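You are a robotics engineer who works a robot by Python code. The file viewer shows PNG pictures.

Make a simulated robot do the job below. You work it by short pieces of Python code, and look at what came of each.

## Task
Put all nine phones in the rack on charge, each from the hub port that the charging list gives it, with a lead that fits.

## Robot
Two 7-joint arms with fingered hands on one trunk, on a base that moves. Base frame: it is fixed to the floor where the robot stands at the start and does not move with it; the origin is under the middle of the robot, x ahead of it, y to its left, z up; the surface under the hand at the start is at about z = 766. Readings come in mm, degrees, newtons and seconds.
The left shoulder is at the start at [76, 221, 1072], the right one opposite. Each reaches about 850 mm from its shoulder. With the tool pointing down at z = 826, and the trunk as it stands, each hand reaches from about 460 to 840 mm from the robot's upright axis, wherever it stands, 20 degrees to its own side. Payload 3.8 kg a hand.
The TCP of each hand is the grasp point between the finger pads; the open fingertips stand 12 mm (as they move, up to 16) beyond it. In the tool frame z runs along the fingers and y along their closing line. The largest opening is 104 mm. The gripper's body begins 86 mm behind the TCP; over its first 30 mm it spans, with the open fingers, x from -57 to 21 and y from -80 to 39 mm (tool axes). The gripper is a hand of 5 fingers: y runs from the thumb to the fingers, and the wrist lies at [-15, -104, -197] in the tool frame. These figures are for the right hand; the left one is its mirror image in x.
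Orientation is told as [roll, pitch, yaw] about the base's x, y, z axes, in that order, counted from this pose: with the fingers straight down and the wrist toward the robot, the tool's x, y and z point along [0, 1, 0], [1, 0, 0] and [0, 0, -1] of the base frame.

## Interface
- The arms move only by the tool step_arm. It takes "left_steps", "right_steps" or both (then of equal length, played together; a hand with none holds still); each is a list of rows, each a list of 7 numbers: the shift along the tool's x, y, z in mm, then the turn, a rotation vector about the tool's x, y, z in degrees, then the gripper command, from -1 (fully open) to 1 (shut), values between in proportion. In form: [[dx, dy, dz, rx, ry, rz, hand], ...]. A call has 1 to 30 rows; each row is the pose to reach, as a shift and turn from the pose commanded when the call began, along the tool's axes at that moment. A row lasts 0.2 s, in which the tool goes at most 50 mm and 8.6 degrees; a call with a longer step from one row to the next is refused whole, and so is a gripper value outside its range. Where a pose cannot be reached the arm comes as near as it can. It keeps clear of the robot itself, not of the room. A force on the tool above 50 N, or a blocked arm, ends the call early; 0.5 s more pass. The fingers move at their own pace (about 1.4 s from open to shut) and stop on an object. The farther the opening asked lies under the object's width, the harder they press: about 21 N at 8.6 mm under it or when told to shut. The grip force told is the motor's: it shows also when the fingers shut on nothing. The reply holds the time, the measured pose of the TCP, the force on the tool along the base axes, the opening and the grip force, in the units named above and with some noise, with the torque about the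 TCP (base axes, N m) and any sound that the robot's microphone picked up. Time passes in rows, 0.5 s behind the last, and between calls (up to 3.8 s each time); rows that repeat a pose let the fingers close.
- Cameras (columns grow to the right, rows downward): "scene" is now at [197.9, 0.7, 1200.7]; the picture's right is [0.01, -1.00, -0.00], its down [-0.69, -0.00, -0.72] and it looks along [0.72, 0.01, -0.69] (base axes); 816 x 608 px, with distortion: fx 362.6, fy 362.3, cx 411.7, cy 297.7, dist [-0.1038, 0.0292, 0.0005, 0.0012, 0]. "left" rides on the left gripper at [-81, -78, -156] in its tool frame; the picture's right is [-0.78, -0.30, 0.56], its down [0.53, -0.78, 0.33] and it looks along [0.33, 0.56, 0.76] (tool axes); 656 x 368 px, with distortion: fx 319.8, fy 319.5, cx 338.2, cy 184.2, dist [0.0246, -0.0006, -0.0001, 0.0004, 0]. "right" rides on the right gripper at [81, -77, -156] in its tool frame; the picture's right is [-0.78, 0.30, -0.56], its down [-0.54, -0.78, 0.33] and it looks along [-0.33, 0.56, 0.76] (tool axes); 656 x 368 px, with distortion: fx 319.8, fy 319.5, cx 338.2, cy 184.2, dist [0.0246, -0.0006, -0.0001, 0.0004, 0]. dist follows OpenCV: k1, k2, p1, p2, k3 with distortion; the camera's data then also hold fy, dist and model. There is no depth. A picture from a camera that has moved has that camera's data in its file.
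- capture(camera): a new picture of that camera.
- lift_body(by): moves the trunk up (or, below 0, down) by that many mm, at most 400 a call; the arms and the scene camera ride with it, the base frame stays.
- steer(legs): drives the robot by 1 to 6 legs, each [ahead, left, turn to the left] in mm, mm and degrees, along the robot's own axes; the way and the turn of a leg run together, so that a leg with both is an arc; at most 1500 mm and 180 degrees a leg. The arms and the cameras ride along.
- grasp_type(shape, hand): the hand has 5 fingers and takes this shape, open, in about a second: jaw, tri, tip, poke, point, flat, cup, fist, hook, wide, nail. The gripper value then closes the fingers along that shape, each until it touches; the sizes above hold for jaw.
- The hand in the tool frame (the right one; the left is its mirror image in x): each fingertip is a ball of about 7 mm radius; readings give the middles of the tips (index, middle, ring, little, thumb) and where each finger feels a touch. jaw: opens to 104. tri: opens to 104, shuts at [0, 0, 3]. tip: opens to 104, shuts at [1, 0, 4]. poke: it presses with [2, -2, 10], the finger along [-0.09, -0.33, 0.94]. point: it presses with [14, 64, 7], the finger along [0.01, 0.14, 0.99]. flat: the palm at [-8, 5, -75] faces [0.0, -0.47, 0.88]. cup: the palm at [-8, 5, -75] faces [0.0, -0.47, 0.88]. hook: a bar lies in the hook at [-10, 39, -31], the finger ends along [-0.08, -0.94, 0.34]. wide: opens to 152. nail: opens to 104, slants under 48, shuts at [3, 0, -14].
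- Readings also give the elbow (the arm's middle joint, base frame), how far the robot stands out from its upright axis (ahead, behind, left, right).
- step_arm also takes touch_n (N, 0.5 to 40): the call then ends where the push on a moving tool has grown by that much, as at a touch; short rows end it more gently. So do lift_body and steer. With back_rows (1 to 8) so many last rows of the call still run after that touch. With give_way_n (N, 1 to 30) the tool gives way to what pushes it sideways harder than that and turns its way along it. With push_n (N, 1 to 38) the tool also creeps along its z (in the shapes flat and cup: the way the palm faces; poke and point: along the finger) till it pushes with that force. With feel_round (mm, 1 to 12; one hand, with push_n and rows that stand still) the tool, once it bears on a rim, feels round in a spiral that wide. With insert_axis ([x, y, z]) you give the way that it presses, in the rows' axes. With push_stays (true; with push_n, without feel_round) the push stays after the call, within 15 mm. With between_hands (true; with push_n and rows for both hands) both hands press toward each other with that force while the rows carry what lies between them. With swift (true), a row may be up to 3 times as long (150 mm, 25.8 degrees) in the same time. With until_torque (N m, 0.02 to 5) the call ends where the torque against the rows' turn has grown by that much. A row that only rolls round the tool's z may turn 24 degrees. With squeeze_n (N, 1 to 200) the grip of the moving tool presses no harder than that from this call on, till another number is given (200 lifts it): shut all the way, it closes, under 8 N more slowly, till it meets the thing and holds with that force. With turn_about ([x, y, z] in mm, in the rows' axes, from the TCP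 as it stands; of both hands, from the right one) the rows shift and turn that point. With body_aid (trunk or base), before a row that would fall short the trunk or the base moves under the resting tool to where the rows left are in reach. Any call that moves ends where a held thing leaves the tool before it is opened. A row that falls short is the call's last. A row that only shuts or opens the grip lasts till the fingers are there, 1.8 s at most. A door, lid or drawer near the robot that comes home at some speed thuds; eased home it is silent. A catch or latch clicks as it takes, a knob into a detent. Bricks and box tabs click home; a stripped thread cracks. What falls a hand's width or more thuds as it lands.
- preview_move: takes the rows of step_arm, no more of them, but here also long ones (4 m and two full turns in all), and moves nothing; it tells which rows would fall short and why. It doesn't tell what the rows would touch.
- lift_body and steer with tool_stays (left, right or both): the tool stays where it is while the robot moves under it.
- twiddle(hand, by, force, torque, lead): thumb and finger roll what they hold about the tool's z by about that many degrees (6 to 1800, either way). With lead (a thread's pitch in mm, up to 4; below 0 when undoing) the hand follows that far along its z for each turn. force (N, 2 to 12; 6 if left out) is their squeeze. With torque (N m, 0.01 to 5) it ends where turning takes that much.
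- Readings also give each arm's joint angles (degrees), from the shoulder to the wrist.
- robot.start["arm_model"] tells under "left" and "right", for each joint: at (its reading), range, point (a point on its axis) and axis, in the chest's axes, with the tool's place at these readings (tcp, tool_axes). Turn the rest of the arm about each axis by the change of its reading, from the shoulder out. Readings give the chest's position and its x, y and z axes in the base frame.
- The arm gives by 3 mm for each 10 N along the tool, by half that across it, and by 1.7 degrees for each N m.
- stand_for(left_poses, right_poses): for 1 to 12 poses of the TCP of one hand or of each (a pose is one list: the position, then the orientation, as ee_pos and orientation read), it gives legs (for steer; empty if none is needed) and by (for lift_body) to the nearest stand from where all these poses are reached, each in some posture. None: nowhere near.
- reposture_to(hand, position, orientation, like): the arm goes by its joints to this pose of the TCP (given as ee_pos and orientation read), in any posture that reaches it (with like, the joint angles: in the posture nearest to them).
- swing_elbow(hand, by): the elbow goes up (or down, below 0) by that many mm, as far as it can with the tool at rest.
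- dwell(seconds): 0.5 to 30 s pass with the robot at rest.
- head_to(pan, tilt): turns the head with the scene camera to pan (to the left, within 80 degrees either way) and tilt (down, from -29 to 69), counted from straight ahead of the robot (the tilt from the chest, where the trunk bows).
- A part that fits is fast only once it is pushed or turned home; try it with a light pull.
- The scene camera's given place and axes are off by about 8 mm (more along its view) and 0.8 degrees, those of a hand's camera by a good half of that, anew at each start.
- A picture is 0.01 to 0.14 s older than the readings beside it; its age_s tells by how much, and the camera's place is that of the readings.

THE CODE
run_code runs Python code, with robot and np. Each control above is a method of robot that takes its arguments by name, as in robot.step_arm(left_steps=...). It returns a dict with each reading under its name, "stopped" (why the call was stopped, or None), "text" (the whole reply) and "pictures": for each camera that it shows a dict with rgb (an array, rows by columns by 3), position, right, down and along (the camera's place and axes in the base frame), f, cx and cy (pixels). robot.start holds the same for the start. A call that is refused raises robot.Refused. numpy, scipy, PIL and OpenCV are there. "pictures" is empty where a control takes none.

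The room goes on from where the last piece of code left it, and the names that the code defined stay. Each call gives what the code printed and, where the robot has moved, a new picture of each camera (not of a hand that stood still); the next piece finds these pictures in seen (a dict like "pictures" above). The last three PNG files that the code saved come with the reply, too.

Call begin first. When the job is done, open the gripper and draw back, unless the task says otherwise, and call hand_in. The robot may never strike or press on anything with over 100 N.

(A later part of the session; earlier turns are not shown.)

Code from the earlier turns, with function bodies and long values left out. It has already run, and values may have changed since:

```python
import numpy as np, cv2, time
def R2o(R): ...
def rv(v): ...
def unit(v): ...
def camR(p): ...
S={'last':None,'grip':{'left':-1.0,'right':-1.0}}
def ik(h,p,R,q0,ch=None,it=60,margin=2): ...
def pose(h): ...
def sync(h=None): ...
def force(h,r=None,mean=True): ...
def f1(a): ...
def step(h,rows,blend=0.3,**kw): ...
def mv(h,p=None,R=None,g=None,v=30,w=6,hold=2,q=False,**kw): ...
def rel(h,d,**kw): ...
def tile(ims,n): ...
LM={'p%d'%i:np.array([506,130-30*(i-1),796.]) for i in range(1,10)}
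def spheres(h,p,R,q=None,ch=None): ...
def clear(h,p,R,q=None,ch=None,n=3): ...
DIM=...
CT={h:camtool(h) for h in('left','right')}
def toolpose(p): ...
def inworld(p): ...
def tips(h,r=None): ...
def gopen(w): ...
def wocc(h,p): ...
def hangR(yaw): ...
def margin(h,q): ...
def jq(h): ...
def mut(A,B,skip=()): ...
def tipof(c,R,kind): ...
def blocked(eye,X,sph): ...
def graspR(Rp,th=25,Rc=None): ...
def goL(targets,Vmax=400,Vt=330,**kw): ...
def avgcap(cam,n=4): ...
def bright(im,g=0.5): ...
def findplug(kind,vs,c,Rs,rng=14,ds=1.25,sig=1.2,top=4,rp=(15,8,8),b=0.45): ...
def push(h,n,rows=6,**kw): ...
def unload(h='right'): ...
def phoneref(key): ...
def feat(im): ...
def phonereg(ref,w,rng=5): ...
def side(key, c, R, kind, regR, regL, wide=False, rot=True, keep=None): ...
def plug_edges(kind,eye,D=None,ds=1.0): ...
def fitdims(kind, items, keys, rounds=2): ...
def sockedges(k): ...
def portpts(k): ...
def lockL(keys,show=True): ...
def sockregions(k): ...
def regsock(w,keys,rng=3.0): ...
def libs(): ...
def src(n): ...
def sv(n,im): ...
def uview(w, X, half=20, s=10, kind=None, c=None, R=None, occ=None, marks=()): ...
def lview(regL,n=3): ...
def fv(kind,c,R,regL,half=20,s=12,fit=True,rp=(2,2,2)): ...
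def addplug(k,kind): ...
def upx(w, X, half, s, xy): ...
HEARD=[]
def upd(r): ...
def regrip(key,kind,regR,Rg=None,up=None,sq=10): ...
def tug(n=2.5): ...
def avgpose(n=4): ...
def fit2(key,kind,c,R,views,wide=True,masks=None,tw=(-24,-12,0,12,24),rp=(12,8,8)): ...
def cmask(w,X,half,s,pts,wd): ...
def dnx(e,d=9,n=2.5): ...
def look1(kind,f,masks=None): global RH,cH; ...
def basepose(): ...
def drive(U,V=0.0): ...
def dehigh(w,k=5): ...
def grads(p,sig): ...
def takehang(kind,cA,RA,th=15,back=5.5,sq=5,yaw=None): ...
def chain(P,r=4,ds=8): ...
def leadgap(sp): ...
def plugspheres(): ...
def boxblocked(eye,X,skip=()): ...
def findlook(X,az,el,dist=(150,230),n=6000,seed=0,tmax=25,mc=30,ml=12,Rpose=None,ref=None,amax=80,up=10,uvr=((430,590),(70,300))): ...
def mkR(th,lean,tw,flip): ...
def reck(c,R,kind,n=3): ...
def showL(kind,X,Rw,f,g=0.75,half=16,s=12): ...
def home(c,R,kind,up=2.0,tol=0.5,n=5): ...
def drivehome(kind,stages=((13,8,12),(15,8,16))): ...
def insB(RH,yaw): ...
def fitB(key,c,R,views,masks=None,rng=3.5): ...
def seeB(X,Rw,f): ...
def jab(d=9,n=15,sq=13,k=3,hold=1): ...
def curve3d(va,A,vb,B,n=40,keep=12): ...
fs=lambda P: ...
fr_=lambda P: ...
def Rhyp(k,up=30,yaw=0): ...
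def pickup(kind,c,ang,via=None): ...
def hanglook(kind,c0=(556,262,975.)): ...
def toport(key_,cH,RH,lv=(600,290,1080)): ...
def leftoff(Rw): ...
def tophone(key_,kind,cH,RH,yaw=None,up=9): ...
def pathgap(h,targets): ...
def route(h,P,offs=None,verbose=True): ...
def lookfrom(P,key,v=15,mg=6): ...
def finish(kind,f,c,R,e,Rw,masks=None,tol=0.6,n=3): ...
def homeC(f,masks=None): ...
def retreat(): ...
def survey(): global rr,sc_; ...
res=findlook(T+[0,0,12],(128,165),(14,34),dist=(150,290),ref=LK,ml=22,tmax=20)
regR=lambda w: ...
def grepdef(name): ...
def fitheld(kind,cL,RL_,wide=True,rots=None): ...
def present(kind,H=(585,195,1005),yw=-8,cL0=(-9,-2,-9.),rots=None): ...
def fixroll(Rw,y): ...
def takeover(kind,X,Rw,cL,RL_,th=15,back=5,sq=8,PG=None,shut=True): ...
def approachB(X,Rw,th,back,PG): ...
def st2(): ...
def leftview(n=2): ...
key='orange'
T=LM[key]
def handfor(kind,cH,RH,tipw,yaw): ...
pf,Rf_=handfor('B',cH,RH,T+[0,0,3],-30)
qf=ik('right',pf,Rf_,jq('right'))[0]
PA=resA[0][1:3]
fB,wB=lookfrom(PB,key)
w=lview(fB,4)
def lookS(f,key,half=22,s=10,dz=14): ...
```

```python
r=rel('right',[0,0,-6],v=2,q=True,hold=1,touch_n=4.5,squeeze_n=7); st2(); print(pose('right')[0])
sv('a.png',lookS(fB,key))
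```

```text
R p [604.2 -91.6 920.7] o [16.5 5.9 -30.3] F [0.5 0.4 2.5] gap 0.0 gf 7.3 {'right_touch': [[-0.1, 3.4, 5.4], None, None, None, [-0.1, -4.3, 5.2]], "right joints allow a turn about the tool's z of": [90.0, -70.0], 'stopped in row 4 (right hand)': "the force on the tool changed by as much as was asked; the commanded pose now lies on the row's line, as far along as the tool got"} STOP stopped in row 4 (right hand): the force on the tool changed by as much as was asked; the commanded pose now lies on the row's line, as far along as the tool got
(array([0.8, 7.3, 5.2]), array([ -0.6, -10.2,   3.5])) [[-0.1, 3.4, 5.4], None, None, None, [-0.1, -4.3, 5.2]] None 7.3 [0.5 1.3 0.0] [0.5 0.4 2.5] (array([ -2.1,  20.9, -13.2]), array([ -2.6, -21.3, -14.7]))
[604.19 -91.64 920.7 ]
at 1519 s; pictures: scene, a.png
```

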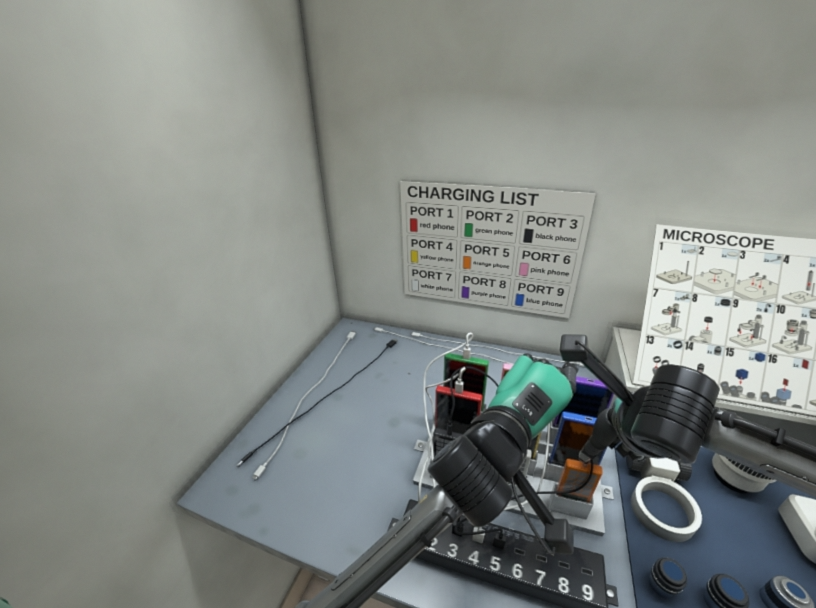

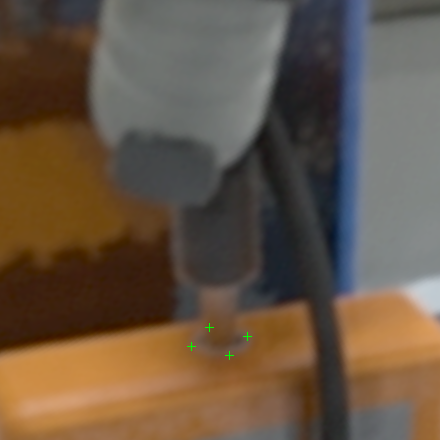

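```python
n0=len(HEARD); push('right',6.5,5,squeeze_n=8); st2(); print(pose('right')[0],HEARD[n0:])
sv('a.png',lookS(fB,key))
```

```text
(array([1.1, 5.8, 5.2]), array([ -0.6, -10.2,   3.5])) [[-1.2, 1.9, 4.6], None, None, None, [-1.8, -6.0, 5.2]] None 8.0 [0.1 -0.0 0.2] [0.1 0.8 4.8] (array([ -2.1,  20.9, -13.2]), array([ -2.6, -21.3, -14.7]))
[604.6  -91.23 920.2 ] []
at 1520 s; pictures: scene, a.png
```

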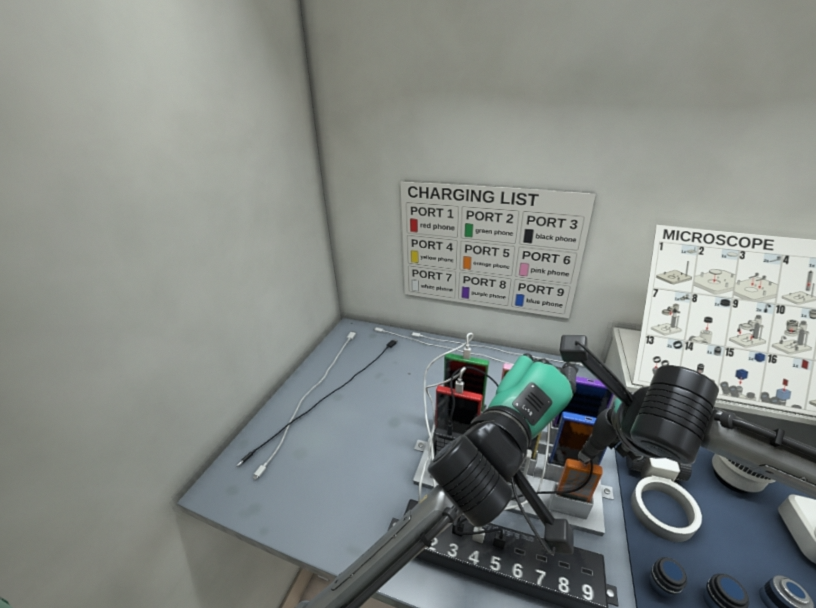

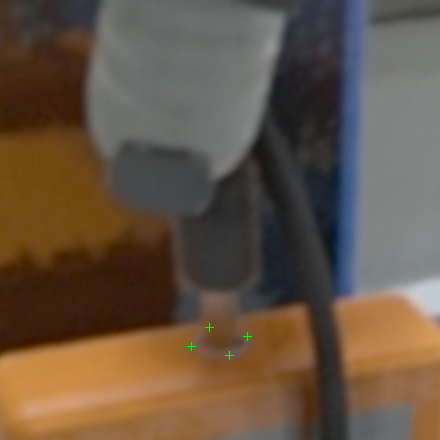

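```python
src('unload'); print(f1(unload())); st2()
imB=lookS(fB,key); wB=lview(fB,4)
fA,wA=lookfrom(PA,key); sv('a.png',tile([uview(wA,T+[0,0,14],22,10,marks=portpts(key)),imB],2))
```

```text
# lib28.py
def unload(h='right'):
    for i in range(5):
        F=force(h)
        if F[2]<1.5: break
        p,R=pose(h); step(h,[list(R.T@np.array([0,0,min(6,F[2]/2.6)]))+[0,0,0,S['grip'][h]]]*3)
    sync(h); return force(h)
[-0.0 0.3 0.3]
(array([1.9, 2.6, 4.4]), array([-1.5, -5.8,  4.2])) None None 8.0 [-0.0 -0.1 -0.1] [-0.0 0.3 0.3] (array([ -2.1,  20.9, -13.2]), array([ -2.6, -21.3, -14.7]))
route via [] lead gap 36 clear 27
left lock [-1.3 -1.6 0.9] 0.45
at 1529 s; pictures: scene, left, a.png
```

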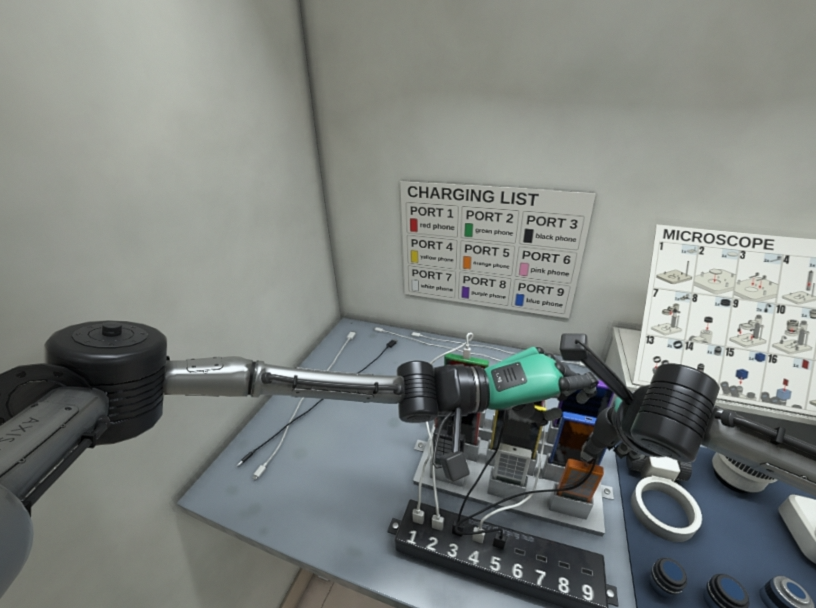

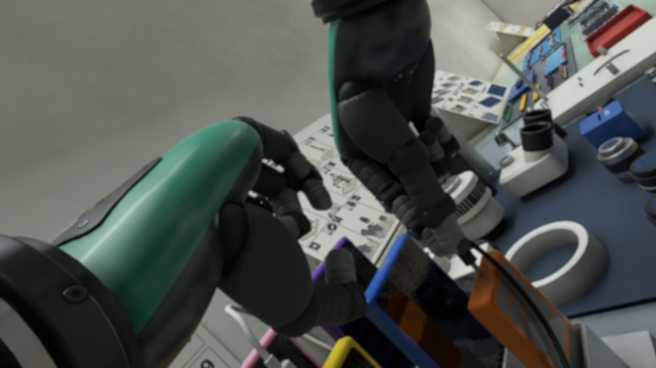

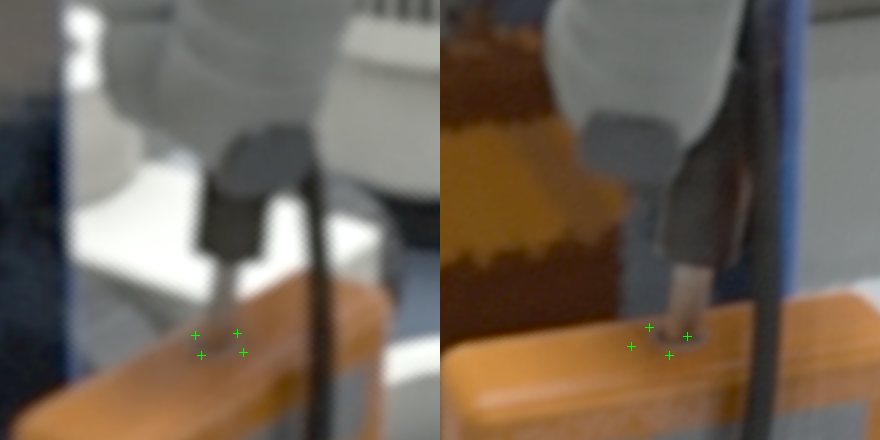

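```python
def standB(key,views,depth=4,lean=(0,0),rng=2.5):
    tp,tR,r=avgpose(); a=unit(np.array([-np.radians(lean[0]),-np.radians(lean[1]),-1.])); Rw=fixroll(np.c_[a,a,a],np.array([0,1.,0])); X=LM[key]+a*depth-a*(DIM['B']['L']/2+DIM['B']['sl'])
    c,R,e,Rw,im=fitB(key,tR.T@(X-tp),tR.T@Rw,views,rng=rng); return tp+tR@c,Rw,im
X,Rw,im=standB(key,[wA,wB],3.5,(-2,-7),3); sv('a.png',im); print(X,Rw[:,0]); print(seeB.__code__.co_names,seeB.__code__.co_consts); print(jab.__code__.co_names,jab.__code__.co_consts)
```

```text
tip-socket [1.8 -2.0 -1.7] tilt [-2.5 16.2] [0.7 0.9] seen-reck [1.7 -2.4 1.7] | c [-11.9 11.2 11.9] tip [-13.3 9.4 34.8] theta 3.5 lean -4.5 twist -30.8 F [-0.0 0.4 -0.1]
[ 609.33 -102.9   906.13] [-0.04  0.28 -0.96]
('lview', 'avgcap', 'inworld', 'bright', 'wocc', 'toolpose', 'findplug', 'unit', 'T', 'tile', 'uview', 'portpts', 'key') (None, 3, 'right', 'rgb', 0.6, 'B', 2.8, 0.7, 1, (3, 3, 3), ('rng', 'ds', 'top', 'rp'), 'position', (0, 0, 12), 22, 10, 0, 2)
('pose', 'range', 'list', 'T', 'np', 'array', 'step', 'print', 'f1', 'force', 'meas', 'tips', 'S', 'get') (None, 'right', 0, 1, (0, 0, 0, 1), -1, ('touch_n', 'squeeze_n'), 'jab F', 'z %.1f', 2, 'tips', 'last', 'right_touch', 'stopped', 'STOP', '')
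at 1532 s; pictures: a.png
```

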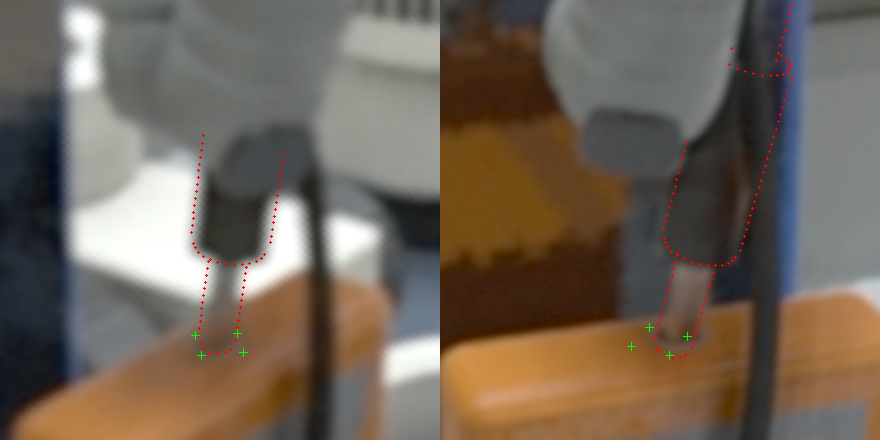

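```python
step('right',[[0,0,0,0,0,0,gopen(20)]]*3,squeeze_n=200)
wA=lview(fA,3); r=avgcap('right',3); r['rgb']=bright(r['rgb'],0.6); wr=inworld(r)
sv('a.png',tile([uview(wA,T+[0,0,14],22,10,'B',X,Rw,wocc('right',r),marks=portpts(key)),uview(wr,T+[0,0,14],22,10,'B',X,Rw,wocc('right',r),marks=portpts(key))],2))
```

```text
at 1534 s; pictures: scene, right, a.png
```

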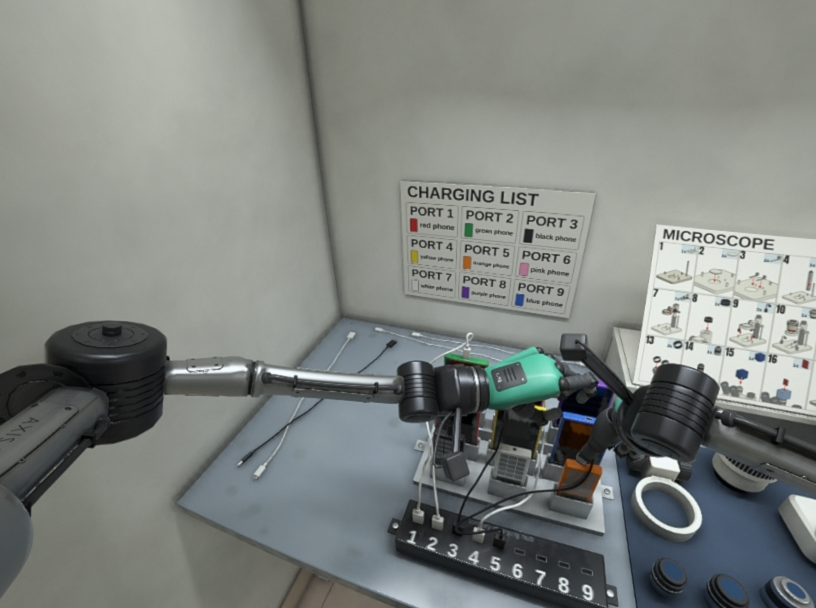

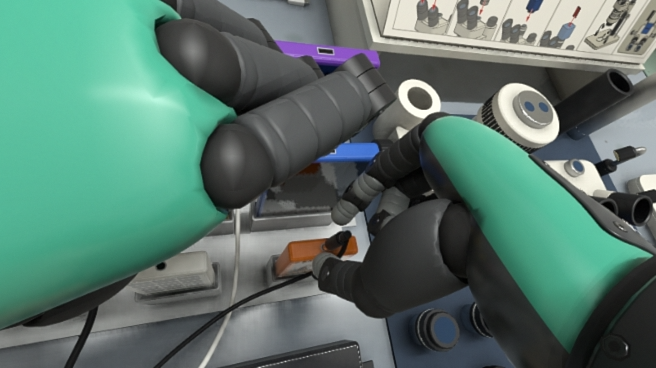

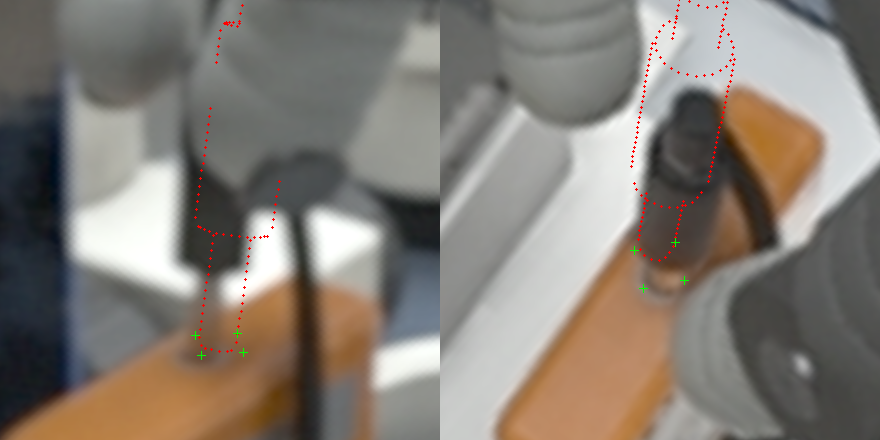

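```python
code='''
def leftview(n=2):
    l=avgcap('left',n); l['rgb']=bright(l['rgb'],0.7); return inworld(l)
def lookS(f,key,half=22,s=10,dz=14):
    w=lview(f,4); return uview(w,LM[key]+[0,0,dz],half,s,marks=portpts(key))
def st2(): print('R tips',f1(tips('right')[0]),f1(tips('right')[1]),S['last'].get('right_touch'),'gf',S['last']['right_gripper_force'],'F',f1(force('right')),'L',S['last'].get('left_touch'),f1(force('left')))
def handfor(kind,cH,RH,tipw,yaw):
    Rt=hangR(yaw)@RH.T; return tipw-Rt@tipof(cH,RH,kind),Rt
def standfit(key,f,depth=4,rng=3.5):
    # barrel standing in its socket: left view gives height, right view gives its place in the right hand's reckoning
    T=LM[key]; wl=lview(f,4); r=avgcap('right',3); r['rgb']=bright(r['rgb'],0.6); wr=inworld(r); occ=wocc('right',r); tp,tR=toolpose(r)
    X0=T+[0,0,DIM['B']['L']/2+DIM['B']['sl']-depth]; out=[]; ims=[]
    for w in (wl,wr):
        u=unit(X0-w['position']); Xi,Ri,sc,cs,e=findplug('B',[(w,occ)],X0,[rv(u*a)@hangR(0) for a in(-6,0,6)],rng=rng,ds=0.7,top=2,rp=(3,3,3)); out.append((Xi,Ri)); ims.append(uview(w,T+[0,0,14],22,10,'B',Xi,Ri,occ,portpts(key)))
    ul=unit(out[0][0]-wl['position']); Xl=out[0][0]+ul*((T-out[0][0])[:2]@ul[:2])/(ul[:2]@ul[:2]); z=Xl[2]
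    ur=unit(out[1][0]-wr['position']); Xr=out[1][0]+ur*(z-out[1][0][2])/ur[2]
    print('depth %.1f'%(T[2]+DIM['B']['L']/2+DIM['B']['sl']-z),'left sees',f1(Xl-T),f1(np.degrees(out[0][1][:2,0])),'right sees',f1(Xr-T),f1(np.degrees(out[1][1][:2,0])),'in tool',f1(tR.T@(Xr-tp)))
    return Xr,tile(ims,2)
'''
open('/workdir/runs/start0/lib48.py','w').write(code); exec(code)
fA,_=lockL([key]); Xr,im=standfit(key,fA); sv('a.png',im)
```

```text
left lock [-0.6 -0.4 -0.1] 0.41
depth 1.1 left sees [-1.3 -0.9 21.9] [6.6 2.6] right sees [-1.5 -2.0 21.9] [3.3 1.3] in tool [-8.2 4.0 12.0]
at 1534 s; pictures: a.png
```

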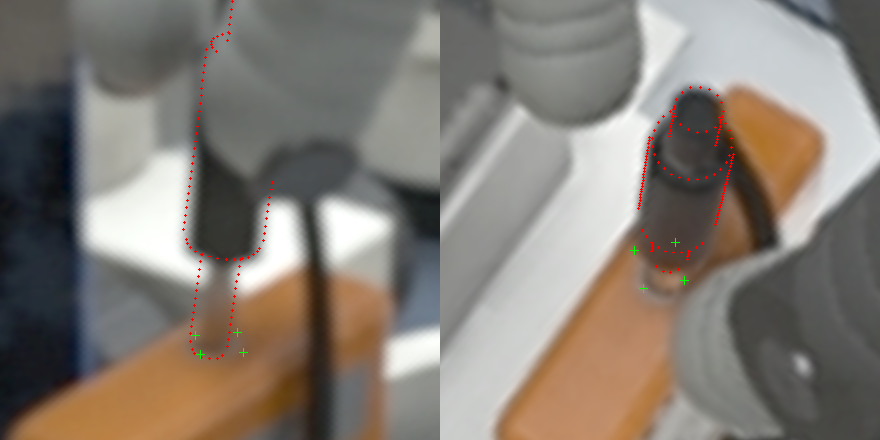

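```python
PG=np.array([0,-1,3.8]); a=unit(np.array([0.08,0.04,-1.]))
for yaw in (-30,-40,-48):
  for th in (6,12):
    Rw=fixroll(np.c_[a,a,a],hangR(yaw)[:,1]); Rg=graspR(Rw,th); gp=Xr-a*3.5; q,e=ik('right',gp-Rg@PG,Rg,jq('right'))
    print(yaw,th,f1(R2o(Rg)),np.round(q),round(e,1),round(margin('right',q)),mut(spheres('right',gp-Rg@PG,Rg,q),spheres('left',*pose('left'),jq('left'))), clear('right',gp-Rg@PG,Rg,q,n=2))
print(f1(R2o(pose('right')[1])))
```

```text
-30 6 [10.3 -2.8 -30.0] [ 74.  41. -84. 114.  31. -90. 107.] 0.0 25 (23, 'palm', 'o.index') [(18, 'index', 'blue'), (35, 'curl', 'blue')]
-30 12 [16.3 -2.8 -30.0] [ 72.  44. -84. 118.  28. -84. 110.] 0.0 26 (32, 'palm', 'o.index') [(19, 'index', 'blue'), (35, 'curl', 'blue')]
-40 6 [10.7 -2.0 -40.0] [ 74.  37. -84. 112.  32. -97. 115.] 0.2 18 (20, 'cam', 'o.palm') [(21, 'index', 'blue'), (35, 'index', 'orange')]
-40 12 [16.7 -2.0 -40.0] [ 72.  40. -83. 116.  29. -93. 118.] 0.2 22 (28, 'cam', 'o.palm') [(22, 'index', 'blue'), (35, 'index', 'orange')]
-48 6 [10.9 -1.4 -48.0] [  74.   34.  -83.  109.   33. -102.  121.] 0.0 13 (16, 'cam', 'o.palm') [(24, 'index', 'blue'), (34, 'index', 'orange')]
-48 12 [16.9 -1.4 -48.0] [ 72.  37. -83. 113.  29. -99. 125.] 0.0 16 (22, 'cam', 'o.palm') [(26, 'index', 'blue'), (34, 'index', 'orange')]
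[16.5 6.0 -30.2]
at 1534 s; pictures: none, as the robot has not moved
```

```python
Rw=fixroll(np.c_[a,a,a],hangR(-40)[:,1]); Rg=graspR(Rw,7); gp=Xr-a*3.5
step('right',[[0,0,0,0,0,0,gopen(23)]]*2)
mv('right',gp-Rg@PG,Rg,v=2,w=2,hold=3,q=True,touch_n=2.5)
Xr,im=standfit(key,fA,2); sv('a.png',im); tp,tR,_=avgpose(2); print('off',f1(tR.T@(Xr-a*3.5-tp)-PG))
```

```text
depth 1.4 left sees [-1.0 -0.7 21.6] [5.2 -0.3] right sees [-1.8 -0.5 21.6] [2.5 4.2] in tool [-1.5 -1.6 9.1]
off [-1.1 -0.6 1.8]
at 1537 s; pictures: scene, right, a.png
```

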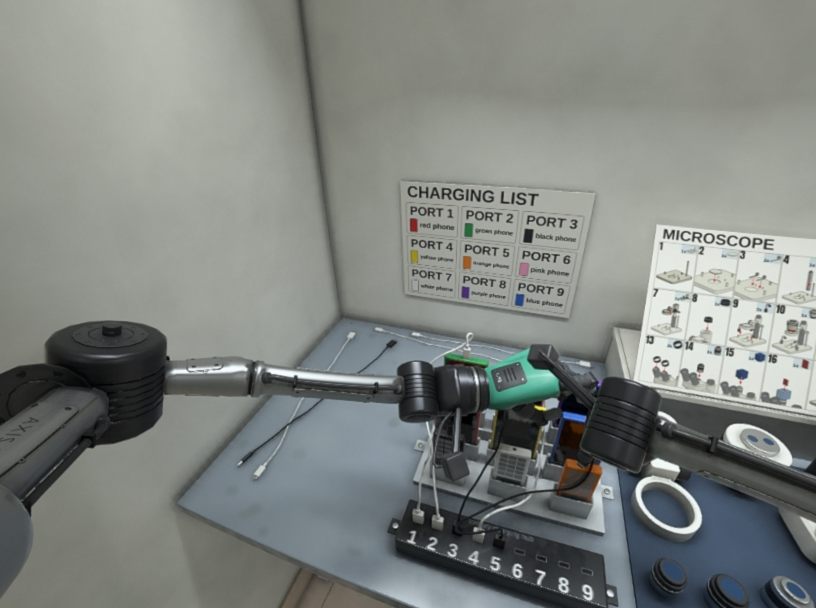

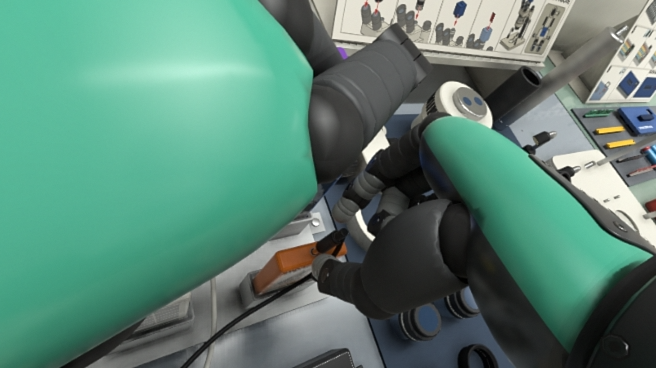

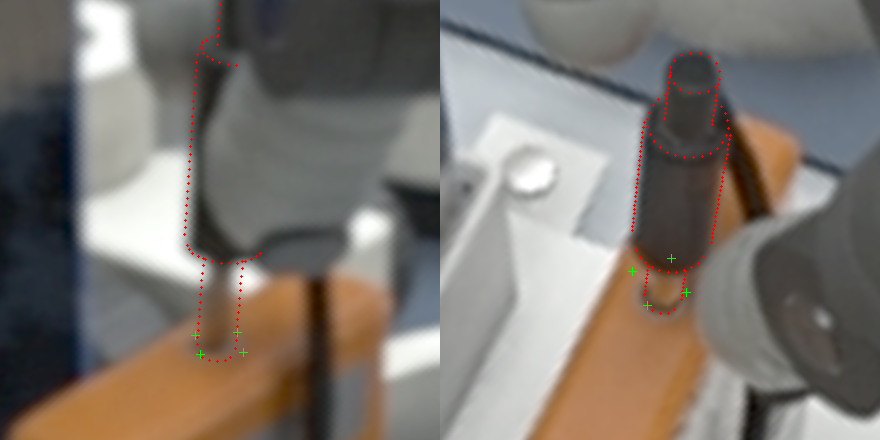

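```python
p,R=pose('right'); mv('right',p+R@[-1.1,-0.5,0.8],R,v=1.5,hold=3,q=True)
Xr,im=standfit(key,fA,2); tp,tR,_=avgpose(2); print('off',f1(tR.T@(Xr-a*4.5-tp)-PG))
step('right',[[0,0,0,0,0,0,1]]*6,squeeze_n=6); st2(); sv('a.png',tile([im[:,440:],lookS(fA,key)],2))
```

```text
depth 1.5 left sees [-1.0 -0.7 21.5] [4.2 -1.5] right sees [-1.1 -1.3 21.5] [2.3 4.3] in tool [0.6 -1.2 7.1]
off [1.1 -0.2 -1.2]
R tips [2.0 8.1 5.5] [0.2 -10.7 3.5] [[1.7, 2.8, 4.8], None, None, None, [2.5, -4.3, 2.8]] gf 5.7 F [0.1 -0.0 0.5] L None [0.1 -0.0 -0.2]
at 1540 s; pictures: scene, right, a.png
```

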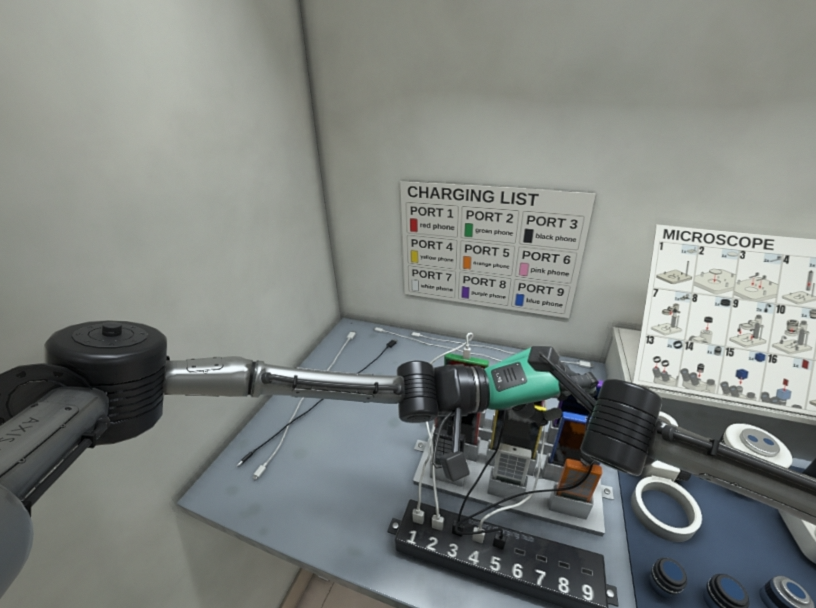

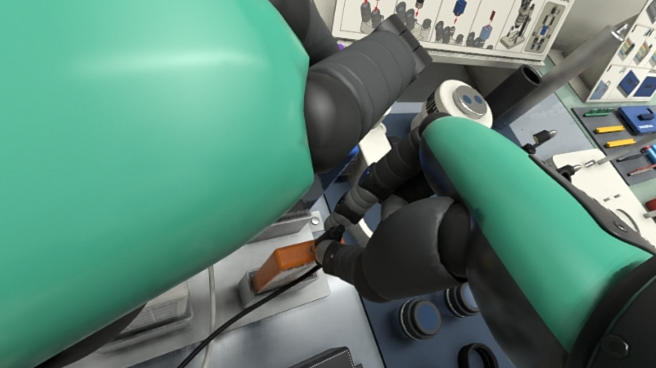

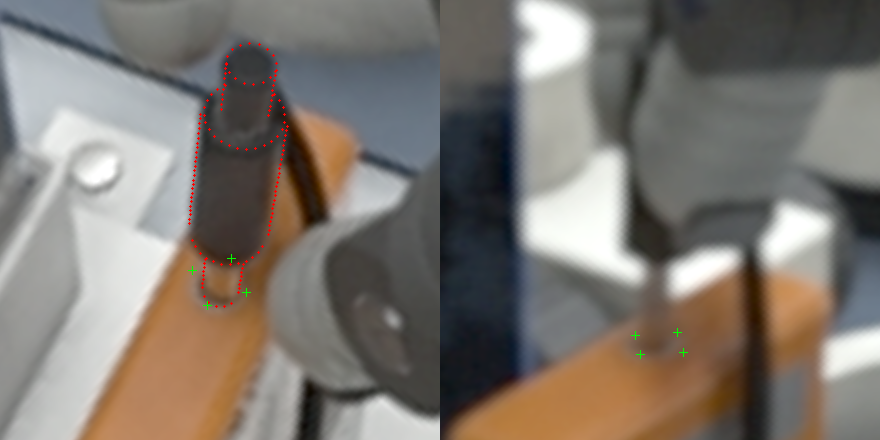

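```python
n0=len(HEARD); z0=pose('right')[0][2]
r=rel('right',[0,0,-7],v=2.5,q=True,hold=1,touch_n=6,squeeze_n=8); st2(); print(pose('right')[0],z0,HEARD[n0:])
sv('a.png',lookS(fA,key))
```

```text
R tips [2.4 6.6 4.3] [0.2 -10.7 3.5] [[2.1, 3.2, 3.3], None, None, None, [1.7, -5.3, 4.3]] gf 8.1 F [-0.5 -0.5 4.1] L None [0.4 0.9 0.2]
[604.44 -98.4  907.8 ] 914.0337241720677 []
at 1541 s; pictures: scene, right, a.png
```

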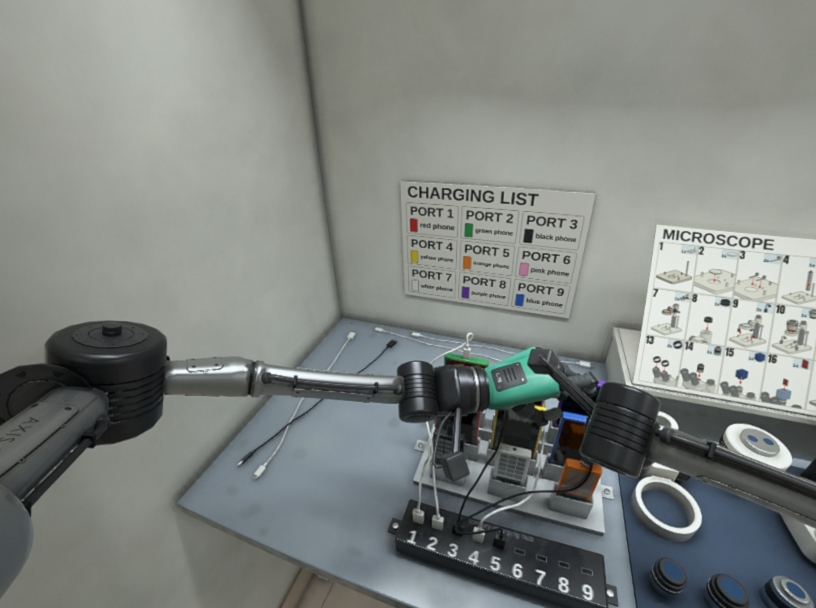

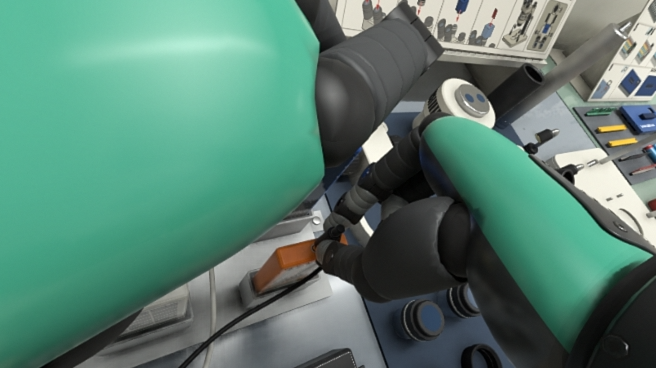

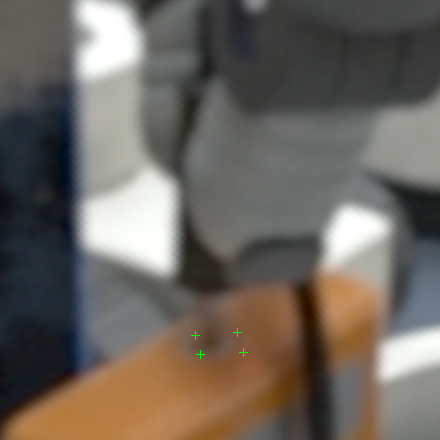

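```python
n0=len(HEARD); jab(12,n=14,sq=9); print(HEARD[n0:])
step('right',[[0,0,0,0,0,0,gopen(20)]]*2,squeeze_n=200); sync('right'); rel('right',[0,0,3],v=3,q=True); st2()
Xr,im=standfit(key,fA,10); sv('a.png',im)
```

```text
jab F [-2.4 -5.7 10.7] z 900.8 tips [2.1 4.3 3.7] [-1.2 -6.3 2.0] [[5.3, 0.6, 4.3], None, None, None, [3.8, -4.2, 3.2]] 
[]
R p [605.4 -97.3 898.4] o [11.5 -2.0 -40.2] F [-0.3 -0.1 0.3] gap 21.9 gf 0.1 {"right joints allow a turn about the tool's z of": [50.0, -90.0]} 
   err 6.0 mm 0.5 deg
R tips [0.0 16.4 4.3] [0.3 -17.6 2.9] None gf 0.1 F [-0.3 -0.1 0.3] L None [0.1 0.1 0.1]
depth 8.3 left sees [-0.1 -0.1 14.7] [0.1 -1.4] right sees [-0.7 0.5 14.7] [-1.5 0.4] in tool [2.6 -2.2 -0.8]
at 1546 s; pictures: scene, right, a.png
```

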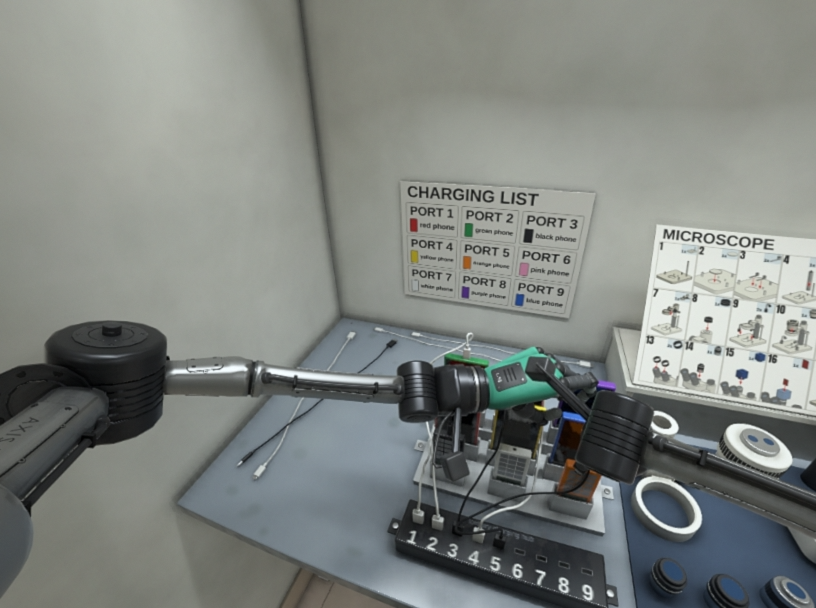

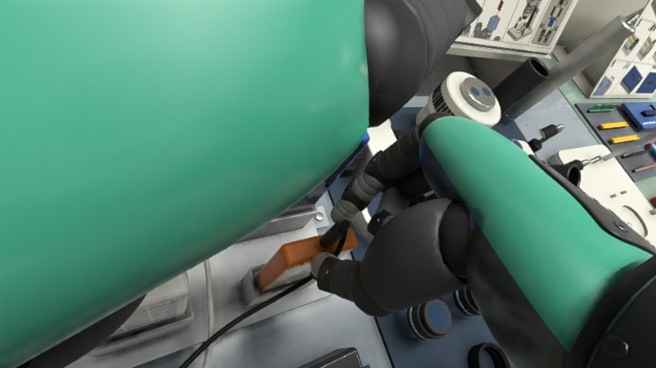

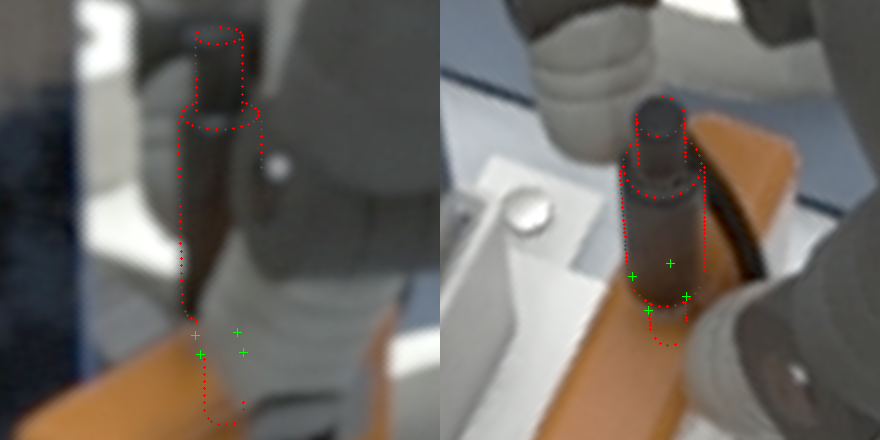

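```python
def centreB(key,f,yaw,th=5,back=5.0,PG=(0.5,-1,3.8),depth=9):
    PG=np.array(PG,float); Rg=graspR(hangR(yaw),th)
    for it in range(4):
        Xr,im=standfit(key,f,depth); tp,tR,_=avgpose(2); e=Xr+[0,0,back]-(tp+tR@PG); et=tR.T@e; print('off',f1(et))
        if abs(et[0])<0.45 and abs(et[1])<0.8 and abs(et[2])<1.2: break
        p,Rc=pose('right'); mv('right',p+Rc@PG+e*(1 if it==0 else 0.7)-Rg@PG,Rg,v=2,w=2,hold=3,q=True)
    return im
im=centreB(key,fA,-40,5,5.0,depth=8.3); step('right',[[0,0,0,0,0,0,1]]*6,squeeze_n=9); st2(); sv('a.png',im)
```

```text
depth 7.3 left sees [-0.3 -0.2 15.7] [1.1 3.4] right sees [-0.8 1.1 15.7] [-0.7 -0.0] in tool [3.1 -2.6 -1.6]
off [3.6 -1.4 -10.3]
R p [604.2 -95.7 908.7] o [4.9 0.3 -40.1] F [-0.2 0.3 0.1] gap 21.9 gf 0.0 {"right joints allow a turn about the tool's z of": [50.0, -260.0]} 
   err 4.1 mm 0.3 deg
depth 7.5 left sees [0.2 0.1 15.5] [-0.8 -0.2] right sees [-0.1 6.3 15.5] [0.5 0.9] in tool [5.2 -3.0 8.4]
off [5.2 -2.0 -0.4]
depth 10.0 left sees [-4.9 -3.4 13.0] [-2.1 -1.0] right sees [-1.0 4.6 13.0] [3.4 0.1] in tool [-0.9 -2.9 11.7]
off [-1.0 -2.0 2.9]
depth 4.1 left sees [0.5 0.4 18.9] [-1.4 -1.1] right sees [3.2 3.1 18.9] [0.1 -0.4] in tool [3.2 3.6 3.9]
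off [3.1 4.6 -4.9]
R tips [1.6 3.8 4.1] [0.9 -9.2 2.2] [[-2.1, 0.7, 4.7], None, None, None, [-2.7, -4.0, 2.4]] gf 4.4 F [0.3 1.0 0.2] L None [-0.0 0.0 0.1]
at 1554 s; pictures: scene, right, a.png
```

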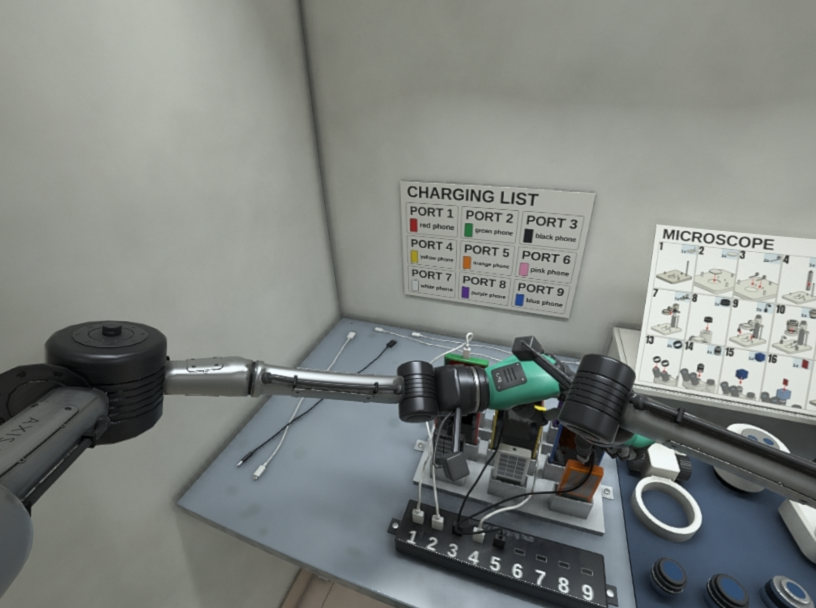

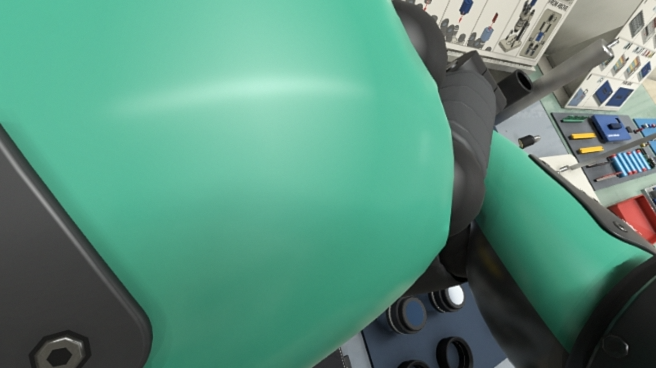

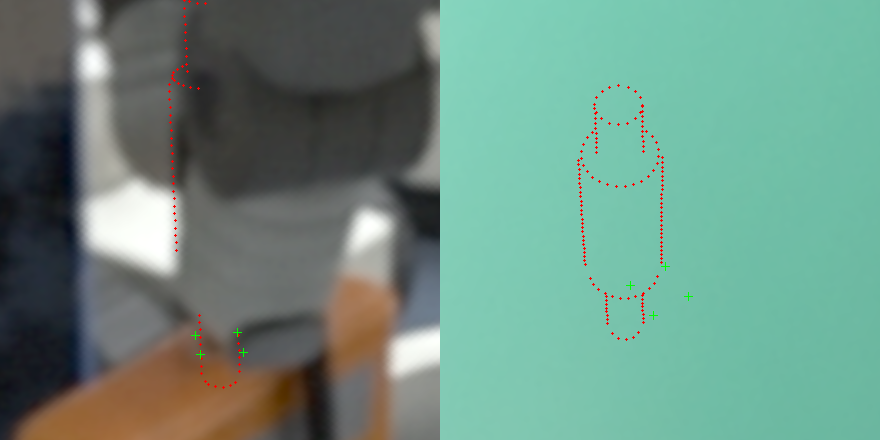

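```python
step('right',[[0,0,0,0,0,0,gopen(23)]]*2,squeeze_n=200)
print(mut(spheres('right',*pose('right'),jq('right')),spheres('left',*pose('left'),jq('left'))))
p,R=pose('left'); goL((p+[-10,45,-5],R),v=6,hold=2)
Rg=graspR(hangR(-40),6); pf=T+[0,0,20]-Rg@PG; qf=ik('right',pf,Rg,jq('right'))[0]
res=findlook(T+[0,0,8],(125,165),(12,32),dist=(200,300),ref=pose('left'),amax=60,ml=18,Rpose=(pf,Rg,qf),tmax=15)
camR=pf+Rg@CT['right'][0]
for r_ in res[:12]:
    Bl=np.vstack(list(spheres('left',r_[1],r_[2],r_[3]).values())); print(round(r_[0]),f1(r_[1]),r_[5:8],'right view gap',round(blocked(camR,T+[0,0,10],Bl),1))
```

```text
(9, 'palm', 'o.index')
[624.0 -18.2 961.5] q [ 30  32 -36  98 -71  34 103] e0/0 el [268 359 975] palm-o.cam:2 thumb-pl_yellow:37 thumb-yellow:40 
Traceback (most recent call last):
  File "code286", line 3, in <module>
    p,R=pose('left'); goL((p+[-10,45,-5],R),v=6,hold=2)
                      ~~~^^^^^^^^^^^^^^^^^^^^^^^^^^^^^^
RuntimeError: plan refused: reach True clearance 2
at 1558 s; pictures: scene, right, left
```

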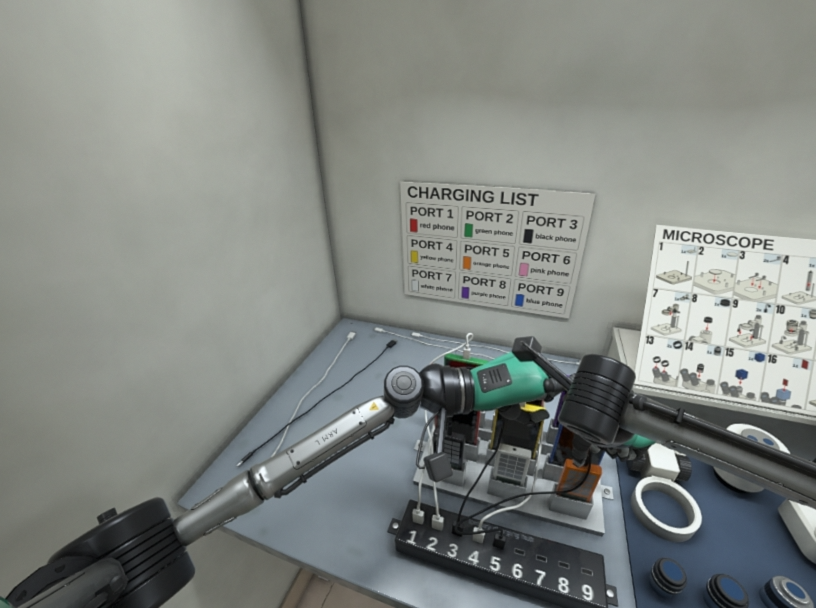

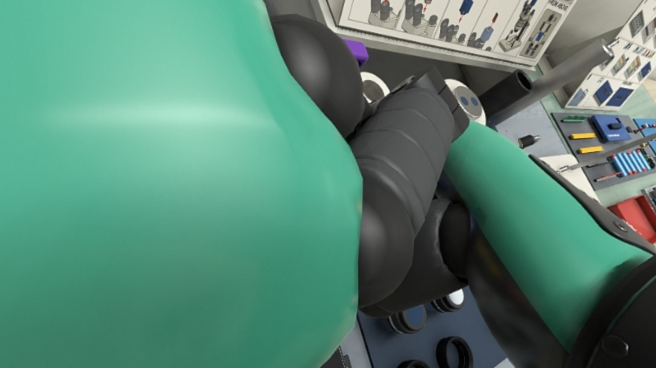

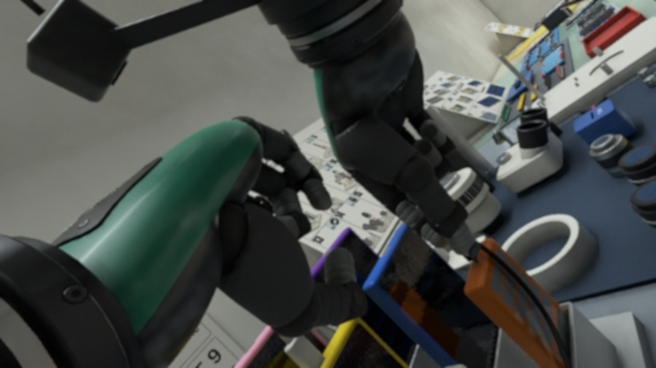

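```python
Rg=graspR(hangR(-40),14); gp=T+[-0.7,0.5,14.7+5]; print(pose('right')[0],gp-Rg@PG)
mv('right',gp-Rg@PG,Rg,v=2,w=2,hold=2,q=True,touch_n=3)
print(mut(spheres('right',*pose('right'),jq('right')),spheres('left',*pose('left'),jq('left'))))
p,R=pose('left'); goL((p+[-10,35,0],R),v=6,hold=2,mc=5)
Rg=graspR(hangR(-40),6); pf=T+[0,0,20]-Rg@PG; qf=ik('right',pf,Rg,jq('right'))[0]
res=findlook(T+[0,0,8],(125,165),(12,32),dist=(200,310),ref=pose('left'),amax=60,ml=18,Rpose=(pf,Rg,qf),tmax=15)
camR=pf+Rg@CT['right'][0]
for r_ in res[:12]:
    Bl=np.vstack(list(spheres('left',r_[1],r_[2],r_[3]).values())); print(round(r_[0]),f1(r_[1]),r_[5:8],'right view gap',round(blocked(camR,T+[0,0,10],Bl),1))
```

```text
[608.49 -92.77 912.23] [605.96 -95.25 909.2 ]
(14, 'cam', 'o.palm')
128 [594.4 -22.2 953.5] [4.4 -64.7 -34.6] [  8  27 -40 114 -85 -15 103] uv [482. 259.] d 230 az 156 el 12 arm 26 lead 37
129 [612.3 -5.0 952.5] [-7.9 -63.9 -8.5] [ 11  23 -46 112 -77 -35  95] uv [537. 259.] d 203 az 163 el 17 arm 25 lead 31
148 [587.2 -7.2 916.2] [-19.3 -51.1 -21.3] [ 24  43 -55 114 -57 -20 109] uv [443. 207.] d 251 az 147 el 16 arm 48 lead 18
148 [590.1 35.7 955.6] [18.7 -58.5 -37.5] [ 16  42 -51 122 -63 -35  84] uv [557. 174.] d 248 az 151 el 13 arm 35 lead 30
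148 [596.6 26.2 961.1] [-23.4 -58.4 4.1] [ 13  35 -49 120 -65 -41 100] uv [572. 271.] d 240 az 155 el 22 arm 32 lead 34
128 [594.4 -22.2 953.5] (230, 156, 12) right view gap 5.9
129 [612.3 -5.0 952.5] (203, 163, 17) right view gap 18.9
148 [587.2 -7.2 916.2] (251, 147, 16) right view gap 37.8
148 [590.1 35.7 955.6] (248, 151, 13) right view gap 43.4
148 [596.6 26.2 961.1] (240, 155, 22) right view gap 47.6
152 [603.8 23.0 952.0] (243, 150, 23) right view gap 58.4
152 [590.6 16.2 970.6] (268, 147, 23) right view gap 41.0
152 [607.9 11.2 950.4] (259, 141, 26) right view gap 53.0
153 [604.0 47.3 935.3] (261, 140, 15) right view gap 76.6
153 [594.2 70.6 929.0] (276, 139, 12) right view gap 96.8
154 [590.6 32.7 947.7] (237, 157, 19) right view gap 53.2
155 [570.2 15.6 953.0] (256, 160, 18) right view gap 44.0
at 1562 s; pictures: scene, right, left
```

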